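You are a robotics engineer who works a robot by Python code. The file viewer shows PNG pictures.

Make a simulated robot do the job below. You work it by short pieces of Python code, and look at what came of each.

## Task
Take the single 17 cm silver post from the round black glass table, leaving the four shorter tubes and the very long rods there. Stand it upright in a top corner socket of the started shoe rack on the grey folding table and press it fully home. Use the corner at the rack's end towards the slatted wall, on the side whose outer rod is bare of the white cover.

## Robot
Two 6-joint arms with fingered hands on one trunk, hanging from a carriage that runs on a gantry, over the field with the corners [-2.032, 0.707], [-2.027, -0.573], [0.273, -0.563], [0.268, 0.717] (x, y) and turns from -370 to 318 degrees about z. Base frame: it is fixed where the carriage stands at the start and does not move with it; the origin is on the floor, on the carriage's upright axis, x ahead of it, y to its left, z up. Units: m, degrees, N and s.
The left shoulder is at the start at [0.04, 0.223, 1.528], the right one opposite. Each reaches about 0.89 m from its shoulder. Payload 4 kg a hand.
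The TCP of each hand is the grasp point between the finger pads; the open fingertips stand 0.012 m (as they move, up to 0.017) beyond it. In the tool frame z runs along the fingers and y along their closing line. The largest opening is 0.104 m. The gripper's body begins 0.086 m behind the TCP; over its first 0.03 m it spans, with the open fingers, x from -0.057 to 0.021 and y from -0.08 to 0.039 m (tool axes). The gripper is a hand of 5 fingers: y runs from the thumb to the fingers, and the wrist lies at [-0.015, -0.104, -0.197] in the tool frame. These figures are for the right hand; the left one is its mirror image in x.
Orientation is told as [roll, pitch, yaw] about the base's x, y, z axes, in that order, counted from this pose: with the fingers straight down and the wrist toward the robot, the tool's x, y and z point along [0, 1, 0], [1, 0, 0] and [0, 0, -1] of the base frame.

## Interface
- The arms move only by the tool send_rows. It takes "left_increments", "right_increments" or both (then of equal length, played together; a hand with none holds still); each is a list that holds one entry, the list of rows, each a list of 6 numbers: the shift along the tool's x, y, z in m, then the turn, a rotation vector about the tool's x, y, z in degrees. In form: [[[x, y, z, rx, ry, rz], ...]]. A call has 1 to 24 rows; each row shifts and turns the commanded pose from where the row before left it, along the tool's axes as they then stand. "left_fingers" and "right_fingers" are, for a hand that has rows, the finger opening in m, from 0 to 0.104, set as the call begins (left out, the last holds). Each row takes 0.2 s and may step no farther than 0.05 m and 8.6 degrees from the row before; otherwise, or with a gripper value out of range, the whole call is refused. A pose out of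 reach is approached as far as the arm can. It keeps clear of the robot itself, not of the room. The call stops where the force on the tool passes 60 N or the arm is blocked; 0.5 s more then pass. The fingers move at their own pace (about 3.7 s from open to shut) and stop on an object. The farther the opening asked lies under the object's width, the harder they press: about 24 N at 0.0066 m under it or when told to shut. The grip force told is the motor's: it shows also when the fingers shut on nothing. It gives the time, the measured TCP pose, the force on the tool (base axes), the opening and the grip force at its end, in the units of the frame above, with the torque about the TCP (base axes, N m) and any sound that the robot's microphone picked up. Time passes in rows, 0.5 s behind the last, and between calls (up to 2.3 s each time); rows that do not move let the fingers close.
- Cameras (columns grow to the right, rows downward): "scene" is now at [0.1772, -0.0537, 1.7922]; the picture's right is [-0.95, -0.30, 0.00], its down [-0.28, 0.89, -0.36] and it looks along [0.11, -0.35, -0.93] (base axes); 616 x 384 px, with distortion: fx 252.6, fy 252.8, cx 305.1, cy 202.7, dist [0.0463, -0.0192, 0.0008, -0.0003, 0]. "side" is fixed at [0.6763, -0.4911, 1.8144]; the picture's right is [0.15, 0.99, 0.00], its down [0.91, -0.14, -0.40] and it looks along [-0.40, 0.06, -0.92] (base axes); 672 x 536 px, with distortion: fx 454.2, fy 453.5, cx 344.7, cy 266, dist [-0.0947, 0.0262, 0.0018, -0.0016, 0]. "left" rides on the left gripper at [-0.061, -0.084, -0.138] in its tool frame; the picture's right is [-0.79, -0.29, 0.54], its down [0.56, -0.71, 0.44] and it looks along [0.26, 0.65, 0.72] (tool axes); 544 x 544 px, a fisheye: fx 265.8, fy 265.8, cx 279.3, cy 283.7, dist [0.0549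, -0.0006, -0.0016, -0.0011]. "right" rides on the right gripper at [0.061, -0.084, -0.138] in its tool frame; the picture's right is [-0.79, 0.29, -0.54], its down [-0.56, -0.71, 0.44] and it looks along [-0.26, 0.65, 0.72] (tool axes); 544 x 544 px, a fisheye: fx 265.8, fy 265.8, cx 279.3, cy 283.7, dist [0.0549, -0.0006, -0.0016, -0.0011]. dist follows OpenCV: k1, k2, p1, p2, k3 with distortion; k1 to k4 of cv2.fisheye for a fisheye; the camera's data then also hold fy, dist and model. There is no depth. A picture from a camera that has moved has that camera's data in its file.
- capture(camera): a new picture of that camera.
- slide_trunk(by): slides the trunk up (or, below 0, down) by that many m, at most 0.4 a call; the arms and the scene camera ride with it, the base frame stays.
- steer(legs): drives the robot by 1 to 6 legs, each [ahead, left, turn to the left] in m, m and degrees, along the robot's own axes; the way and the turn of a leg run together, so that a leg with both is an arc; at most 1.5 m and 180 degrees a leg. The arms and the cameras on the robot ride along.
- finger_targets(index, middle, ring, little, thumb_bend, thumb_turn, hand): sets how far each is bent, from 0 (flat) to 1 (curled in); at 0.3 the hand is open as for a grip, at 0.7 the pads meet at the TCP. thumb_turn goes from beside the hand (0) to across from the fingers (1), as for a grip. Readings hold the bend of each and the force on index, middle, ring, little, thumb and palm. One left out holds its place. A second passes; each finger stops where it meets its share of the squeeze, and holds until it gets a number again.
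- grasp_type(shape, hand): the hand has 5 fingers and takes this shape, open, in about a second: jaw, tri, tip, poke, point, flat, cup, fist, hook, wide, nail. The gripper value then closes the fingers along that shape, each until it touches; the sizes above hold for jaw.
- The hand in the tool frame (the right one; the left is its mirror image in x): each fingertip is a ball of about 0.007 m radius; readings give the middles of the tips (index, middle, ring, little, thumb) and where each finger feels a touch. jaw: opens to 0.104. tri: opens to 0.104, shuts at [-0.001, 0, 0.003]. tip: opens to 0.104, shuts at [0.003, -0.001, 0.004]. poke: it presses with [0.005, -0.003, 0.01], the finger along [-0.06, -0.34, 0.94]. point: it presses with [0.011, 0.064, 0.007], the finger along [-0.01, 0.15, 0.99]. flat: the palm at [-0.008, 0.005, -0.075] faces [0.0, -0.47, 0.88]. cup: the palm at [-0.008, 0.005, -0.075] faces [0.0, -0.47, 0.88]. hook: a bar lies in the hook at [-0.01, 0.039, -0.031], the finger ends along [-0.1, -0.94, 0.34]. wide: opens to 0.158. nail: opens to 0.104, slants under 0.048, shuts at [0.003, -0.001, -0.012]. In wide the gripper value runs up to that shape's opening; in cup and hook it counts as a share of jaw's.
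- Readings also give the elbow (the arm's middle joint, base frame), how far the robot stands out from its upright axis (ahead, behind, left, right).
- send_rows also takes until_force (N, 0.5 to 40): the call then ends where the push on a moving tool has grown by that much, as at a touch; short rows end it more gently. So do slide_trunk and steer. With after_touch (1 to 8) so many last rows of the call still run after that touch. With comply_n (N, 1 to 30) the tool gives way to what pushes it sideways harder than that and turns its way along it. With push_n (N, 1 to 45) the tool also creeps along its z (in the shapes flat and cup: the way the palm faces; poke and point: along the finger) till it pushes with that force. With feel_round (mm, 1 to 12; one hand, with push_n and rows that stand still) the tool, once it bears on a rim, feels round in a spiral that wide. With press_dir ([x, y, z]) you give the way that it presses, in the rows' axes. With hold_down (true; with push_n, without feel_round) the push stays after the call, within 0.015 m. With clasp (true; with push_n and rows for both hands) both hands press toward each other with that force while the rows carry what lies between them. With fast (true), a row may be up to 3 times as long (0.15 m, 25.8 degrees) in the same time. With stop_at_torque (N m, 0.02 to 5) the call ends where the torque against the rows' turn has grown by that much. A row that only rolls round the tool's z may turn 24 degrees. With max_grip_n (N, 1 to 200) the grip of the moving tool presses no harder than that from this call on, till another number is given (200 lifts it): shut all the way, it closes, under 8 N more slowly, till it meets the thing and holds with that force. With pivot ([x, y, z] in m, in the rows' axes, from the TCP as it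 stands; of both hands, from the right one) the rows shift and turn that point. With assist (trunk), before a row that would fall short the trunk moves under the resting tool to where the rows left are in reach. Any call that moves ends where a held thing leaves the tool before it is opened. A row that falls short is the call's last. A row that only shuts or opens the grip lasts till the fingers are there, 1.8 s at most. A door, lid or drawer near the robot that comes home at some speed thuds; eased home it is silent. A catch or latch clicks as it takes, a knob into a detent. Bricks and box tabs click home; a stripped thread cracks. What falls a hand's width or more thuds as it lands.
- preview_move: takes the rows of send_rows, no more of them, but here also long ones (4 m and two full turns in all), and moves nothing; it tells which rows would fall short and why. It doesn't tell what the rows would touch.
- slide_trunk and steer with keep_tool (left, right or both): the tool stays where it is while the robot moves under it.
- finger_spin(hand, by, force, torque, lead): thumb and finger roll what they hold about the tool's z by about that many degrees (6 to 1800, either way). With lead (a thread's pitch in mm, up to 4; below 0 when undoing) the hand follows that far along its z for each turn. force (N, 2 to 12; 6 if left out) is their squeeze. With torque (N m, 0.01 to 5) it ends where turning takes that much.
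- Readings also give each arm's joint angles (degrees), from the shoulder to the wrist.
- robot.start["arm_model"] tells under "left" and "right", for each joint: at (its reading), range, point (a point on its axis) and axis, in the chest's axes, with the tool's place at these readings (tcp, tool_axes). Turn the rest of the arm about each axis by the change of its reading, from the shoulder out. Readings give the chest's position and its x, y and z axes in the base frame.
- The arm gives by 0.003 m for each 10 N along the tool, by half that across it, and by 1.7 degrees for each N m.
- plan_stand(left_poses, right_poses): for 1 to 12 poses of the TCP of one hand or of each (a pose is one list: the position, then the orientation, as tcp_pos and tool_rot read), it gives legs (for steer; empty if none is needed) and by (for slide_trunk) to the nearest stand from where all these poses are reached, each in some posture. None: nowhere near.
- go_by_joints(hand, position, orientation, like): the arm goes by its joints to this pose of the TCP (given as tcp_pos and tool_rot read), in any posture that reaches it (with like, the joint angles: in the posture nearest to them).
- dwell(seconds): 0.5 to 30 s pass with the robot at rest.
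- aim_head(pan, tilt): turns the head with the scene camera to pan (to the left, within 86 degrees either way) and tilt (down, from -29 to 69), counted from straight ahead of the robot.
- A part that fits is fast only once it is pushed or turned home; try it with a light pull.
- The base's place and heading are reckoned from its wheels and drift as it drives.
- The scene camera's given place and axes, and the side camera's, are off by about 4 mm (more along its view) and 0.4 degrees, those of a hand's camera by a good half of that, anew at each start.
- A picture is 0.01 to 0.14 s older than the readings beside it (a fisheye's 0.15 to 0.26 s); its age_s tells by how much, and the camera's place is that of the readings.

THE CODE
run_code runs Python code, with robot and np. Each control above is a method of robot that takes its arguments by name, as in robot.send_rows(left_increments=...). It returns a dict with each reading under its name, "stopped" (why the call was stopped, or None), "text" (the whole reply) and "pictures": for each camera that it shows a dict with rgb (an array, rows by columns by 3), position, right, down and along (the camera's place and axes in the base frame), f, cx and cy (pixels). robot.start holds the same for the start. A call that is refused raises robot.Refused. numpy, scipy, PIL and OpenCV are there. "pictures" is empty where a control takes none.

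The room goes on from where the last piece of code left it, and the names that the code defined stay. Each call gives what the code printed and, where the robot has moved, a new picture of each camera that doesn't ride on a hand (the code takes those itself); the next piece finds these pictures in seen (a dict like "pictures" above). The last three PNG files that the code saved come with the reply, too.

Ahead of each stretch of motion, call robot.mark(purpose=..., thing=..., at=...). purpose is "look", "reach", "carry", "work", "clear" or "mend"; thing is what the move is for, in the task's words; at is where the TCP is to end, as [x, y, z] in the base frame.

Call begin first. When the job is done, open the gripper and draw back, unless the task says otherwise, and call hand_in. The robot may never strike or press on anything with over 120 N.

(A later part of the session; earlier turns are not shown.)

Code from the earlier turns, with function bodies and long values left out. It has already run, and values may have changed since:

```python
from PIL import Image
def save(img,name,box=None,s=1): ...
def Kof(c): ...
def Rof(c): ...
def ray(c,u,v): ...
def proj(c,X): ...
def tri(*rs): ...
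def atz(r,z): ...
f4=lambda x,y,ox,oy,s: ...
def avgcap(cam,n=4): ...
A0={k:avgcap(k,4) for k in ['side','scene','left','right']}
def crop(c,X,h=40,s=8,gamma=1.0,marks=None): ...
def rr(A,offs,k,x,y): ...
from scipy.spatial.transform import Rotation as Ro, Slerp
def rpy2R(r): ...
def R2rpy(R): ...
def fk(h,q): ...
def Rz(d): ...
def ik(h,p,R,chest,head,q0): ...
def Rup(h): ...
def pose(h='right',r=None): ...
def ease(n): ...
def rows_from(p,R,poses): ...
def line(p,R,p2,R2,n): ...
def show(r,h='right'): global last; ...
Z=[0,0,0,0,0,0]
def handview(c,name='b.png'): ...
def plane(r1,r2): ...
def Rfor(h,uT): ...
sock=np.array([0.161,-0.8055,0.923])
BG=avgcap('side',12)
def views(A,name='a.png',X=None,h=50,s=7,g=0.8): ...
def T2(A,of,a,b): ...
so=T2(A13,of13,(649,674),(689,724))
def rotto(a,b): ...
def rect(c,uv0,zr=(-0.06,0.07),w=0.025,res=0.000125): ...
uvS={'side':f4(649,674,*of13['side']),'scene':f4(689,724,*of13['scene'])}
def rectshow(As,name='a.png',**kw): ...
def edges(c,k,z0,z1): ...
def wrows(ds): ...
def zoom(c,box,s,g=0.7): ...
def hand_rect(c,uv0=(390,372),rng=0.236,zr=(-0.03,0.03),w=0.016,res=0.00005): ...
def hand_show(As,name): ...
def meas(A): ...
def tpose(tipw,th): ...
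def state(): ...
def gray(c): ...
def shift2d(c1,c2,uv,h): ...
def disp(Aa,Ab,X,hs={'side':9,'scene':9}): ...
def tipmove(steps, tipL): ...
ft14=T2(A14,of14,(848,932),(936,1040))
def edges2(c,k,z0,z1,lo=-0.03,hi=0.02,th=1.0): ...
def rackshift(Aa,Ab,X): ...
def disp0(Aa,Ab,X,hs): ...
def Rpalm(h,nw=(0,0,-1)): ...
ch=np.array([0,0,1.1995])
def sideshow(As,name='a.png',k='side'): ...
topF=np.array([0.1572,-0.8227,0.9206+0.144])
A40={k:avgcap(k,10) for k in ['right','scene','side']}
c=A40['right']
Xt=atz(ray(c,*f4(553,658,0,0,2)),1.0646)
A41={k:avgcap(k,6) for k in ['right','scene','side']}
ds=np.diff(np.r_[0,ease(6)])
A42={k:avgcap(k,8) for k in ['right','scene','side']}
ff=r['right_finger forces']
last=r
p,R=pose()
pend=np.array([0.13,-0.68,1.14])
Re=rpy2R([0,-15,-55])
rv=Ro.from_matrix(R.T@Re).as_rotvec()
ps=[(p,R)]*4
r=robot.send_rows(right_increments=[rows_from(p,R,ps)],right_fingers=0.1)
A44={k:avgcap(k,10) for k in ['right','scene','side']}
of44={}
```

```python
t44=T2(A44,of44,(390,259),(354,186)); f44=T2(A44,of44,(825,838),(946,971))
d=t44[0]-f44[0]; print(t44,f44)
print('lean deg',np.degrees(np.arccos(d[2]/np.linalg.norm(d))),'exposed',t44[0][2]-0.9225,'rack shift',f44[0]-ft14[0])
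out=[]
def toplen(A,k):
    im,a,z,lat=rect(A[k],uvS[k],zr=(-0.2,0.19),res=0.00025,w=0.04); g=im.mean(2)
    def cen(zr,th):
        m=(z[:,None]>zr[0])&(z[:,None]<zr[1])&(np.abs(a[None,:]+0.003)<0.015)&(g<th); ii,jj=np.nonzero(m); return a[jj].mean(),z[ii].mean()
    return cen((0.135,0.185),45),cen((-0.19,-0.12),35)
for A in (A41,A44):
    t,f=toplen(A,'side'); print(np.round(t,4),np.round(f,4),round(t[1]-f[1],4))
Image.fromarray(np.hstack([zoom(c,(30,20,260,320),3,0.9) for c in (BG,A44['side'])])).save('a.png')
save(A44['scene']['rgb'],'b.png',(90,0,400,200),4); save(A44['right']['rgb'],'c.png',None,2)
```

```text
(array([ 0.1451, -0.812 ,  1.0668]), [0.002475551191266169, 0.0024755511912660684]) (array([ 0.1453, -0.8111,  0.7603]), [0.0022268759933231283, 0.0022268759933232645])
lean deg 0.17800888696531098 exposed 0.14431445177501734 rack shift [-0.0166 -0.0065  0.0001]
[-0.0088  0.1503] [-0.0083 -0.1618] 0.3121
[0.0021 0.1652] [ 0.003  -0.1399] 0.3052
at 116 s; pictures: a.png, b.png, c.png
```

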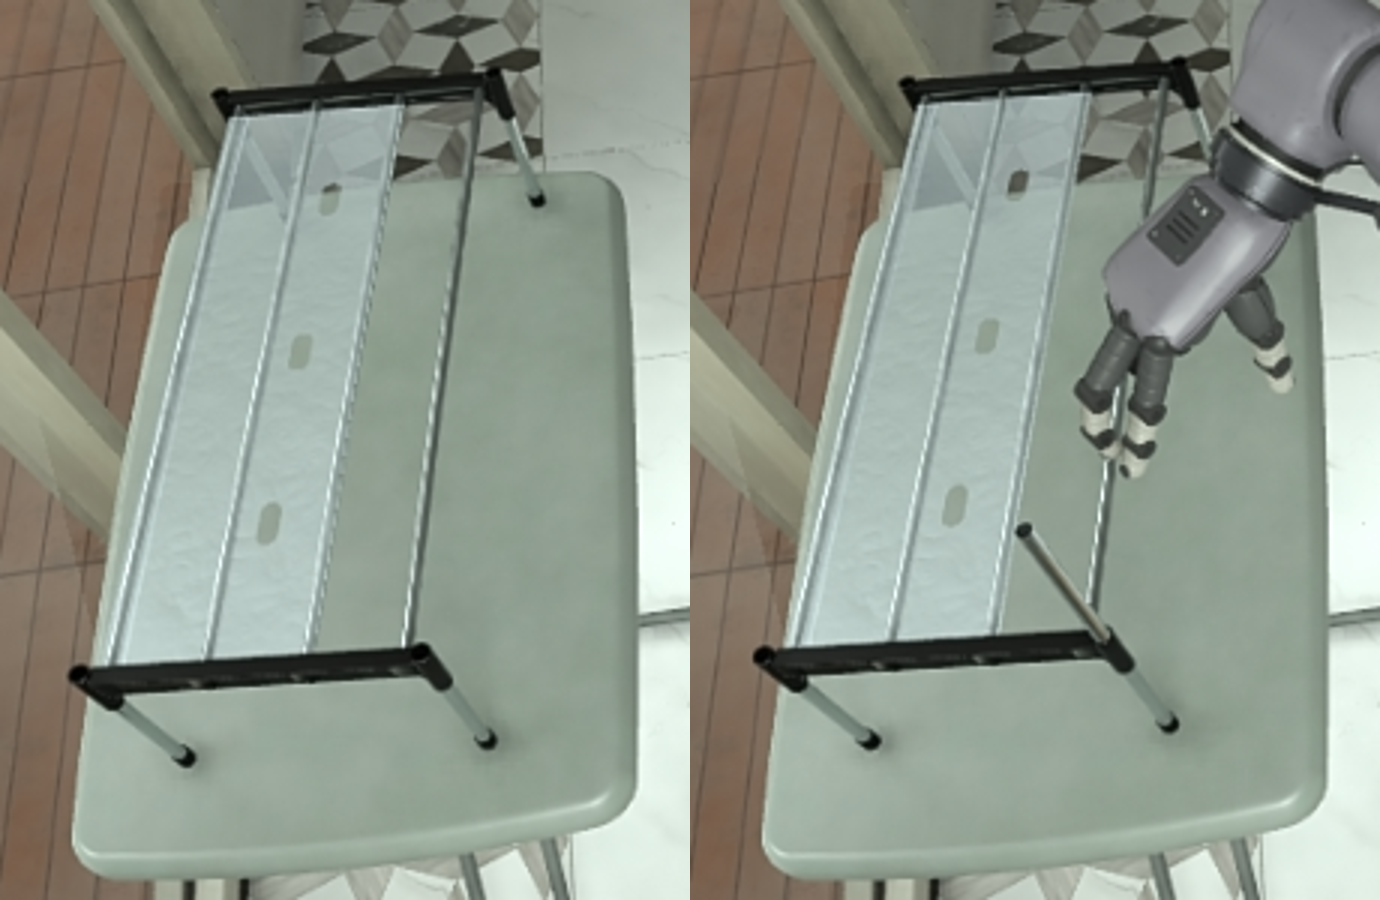

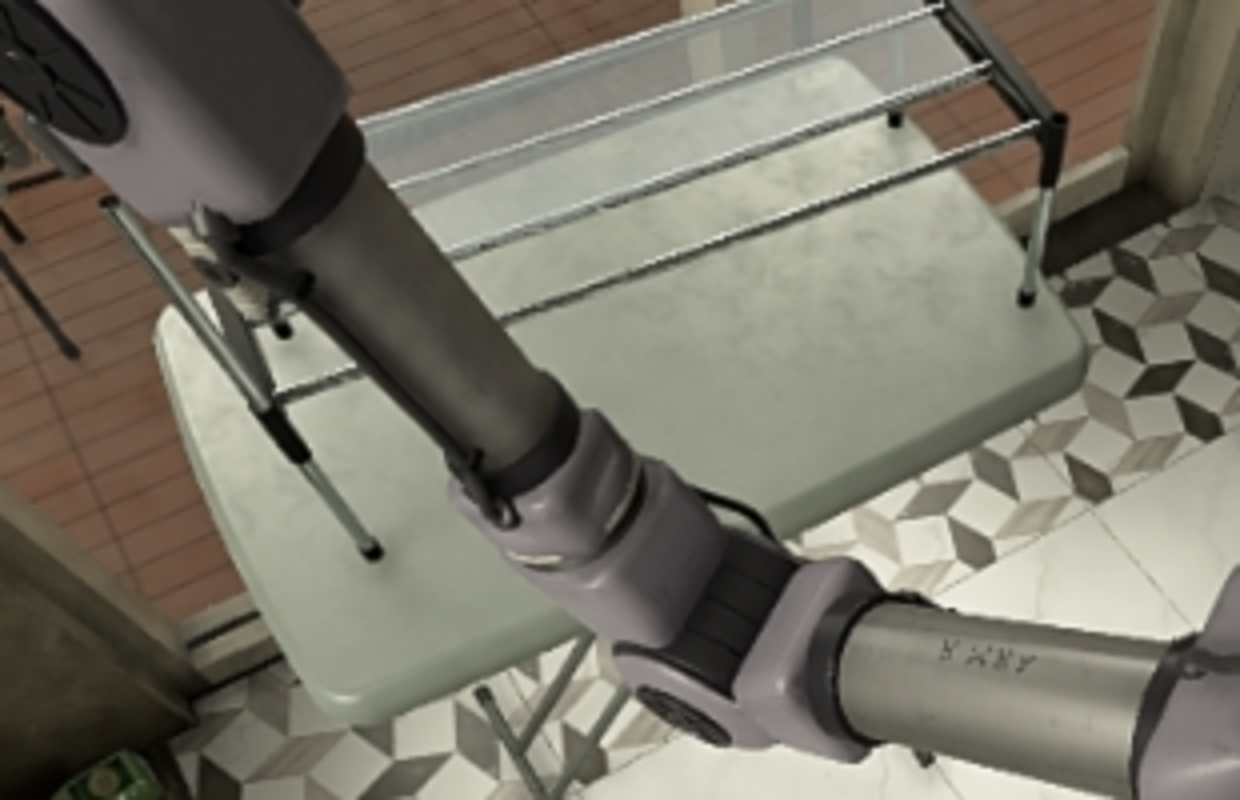

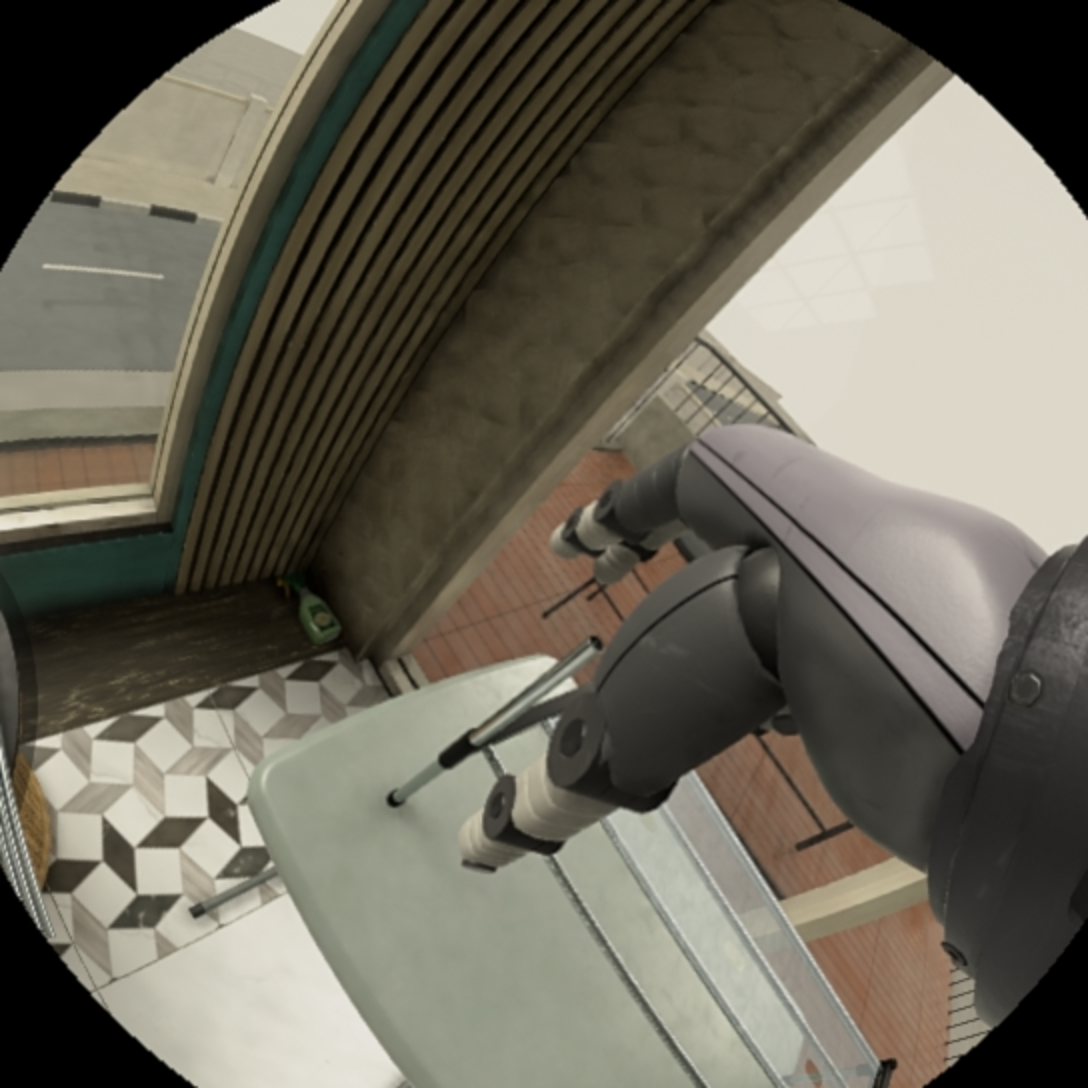

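Request:
hand_in()

```text
Handed in.
```

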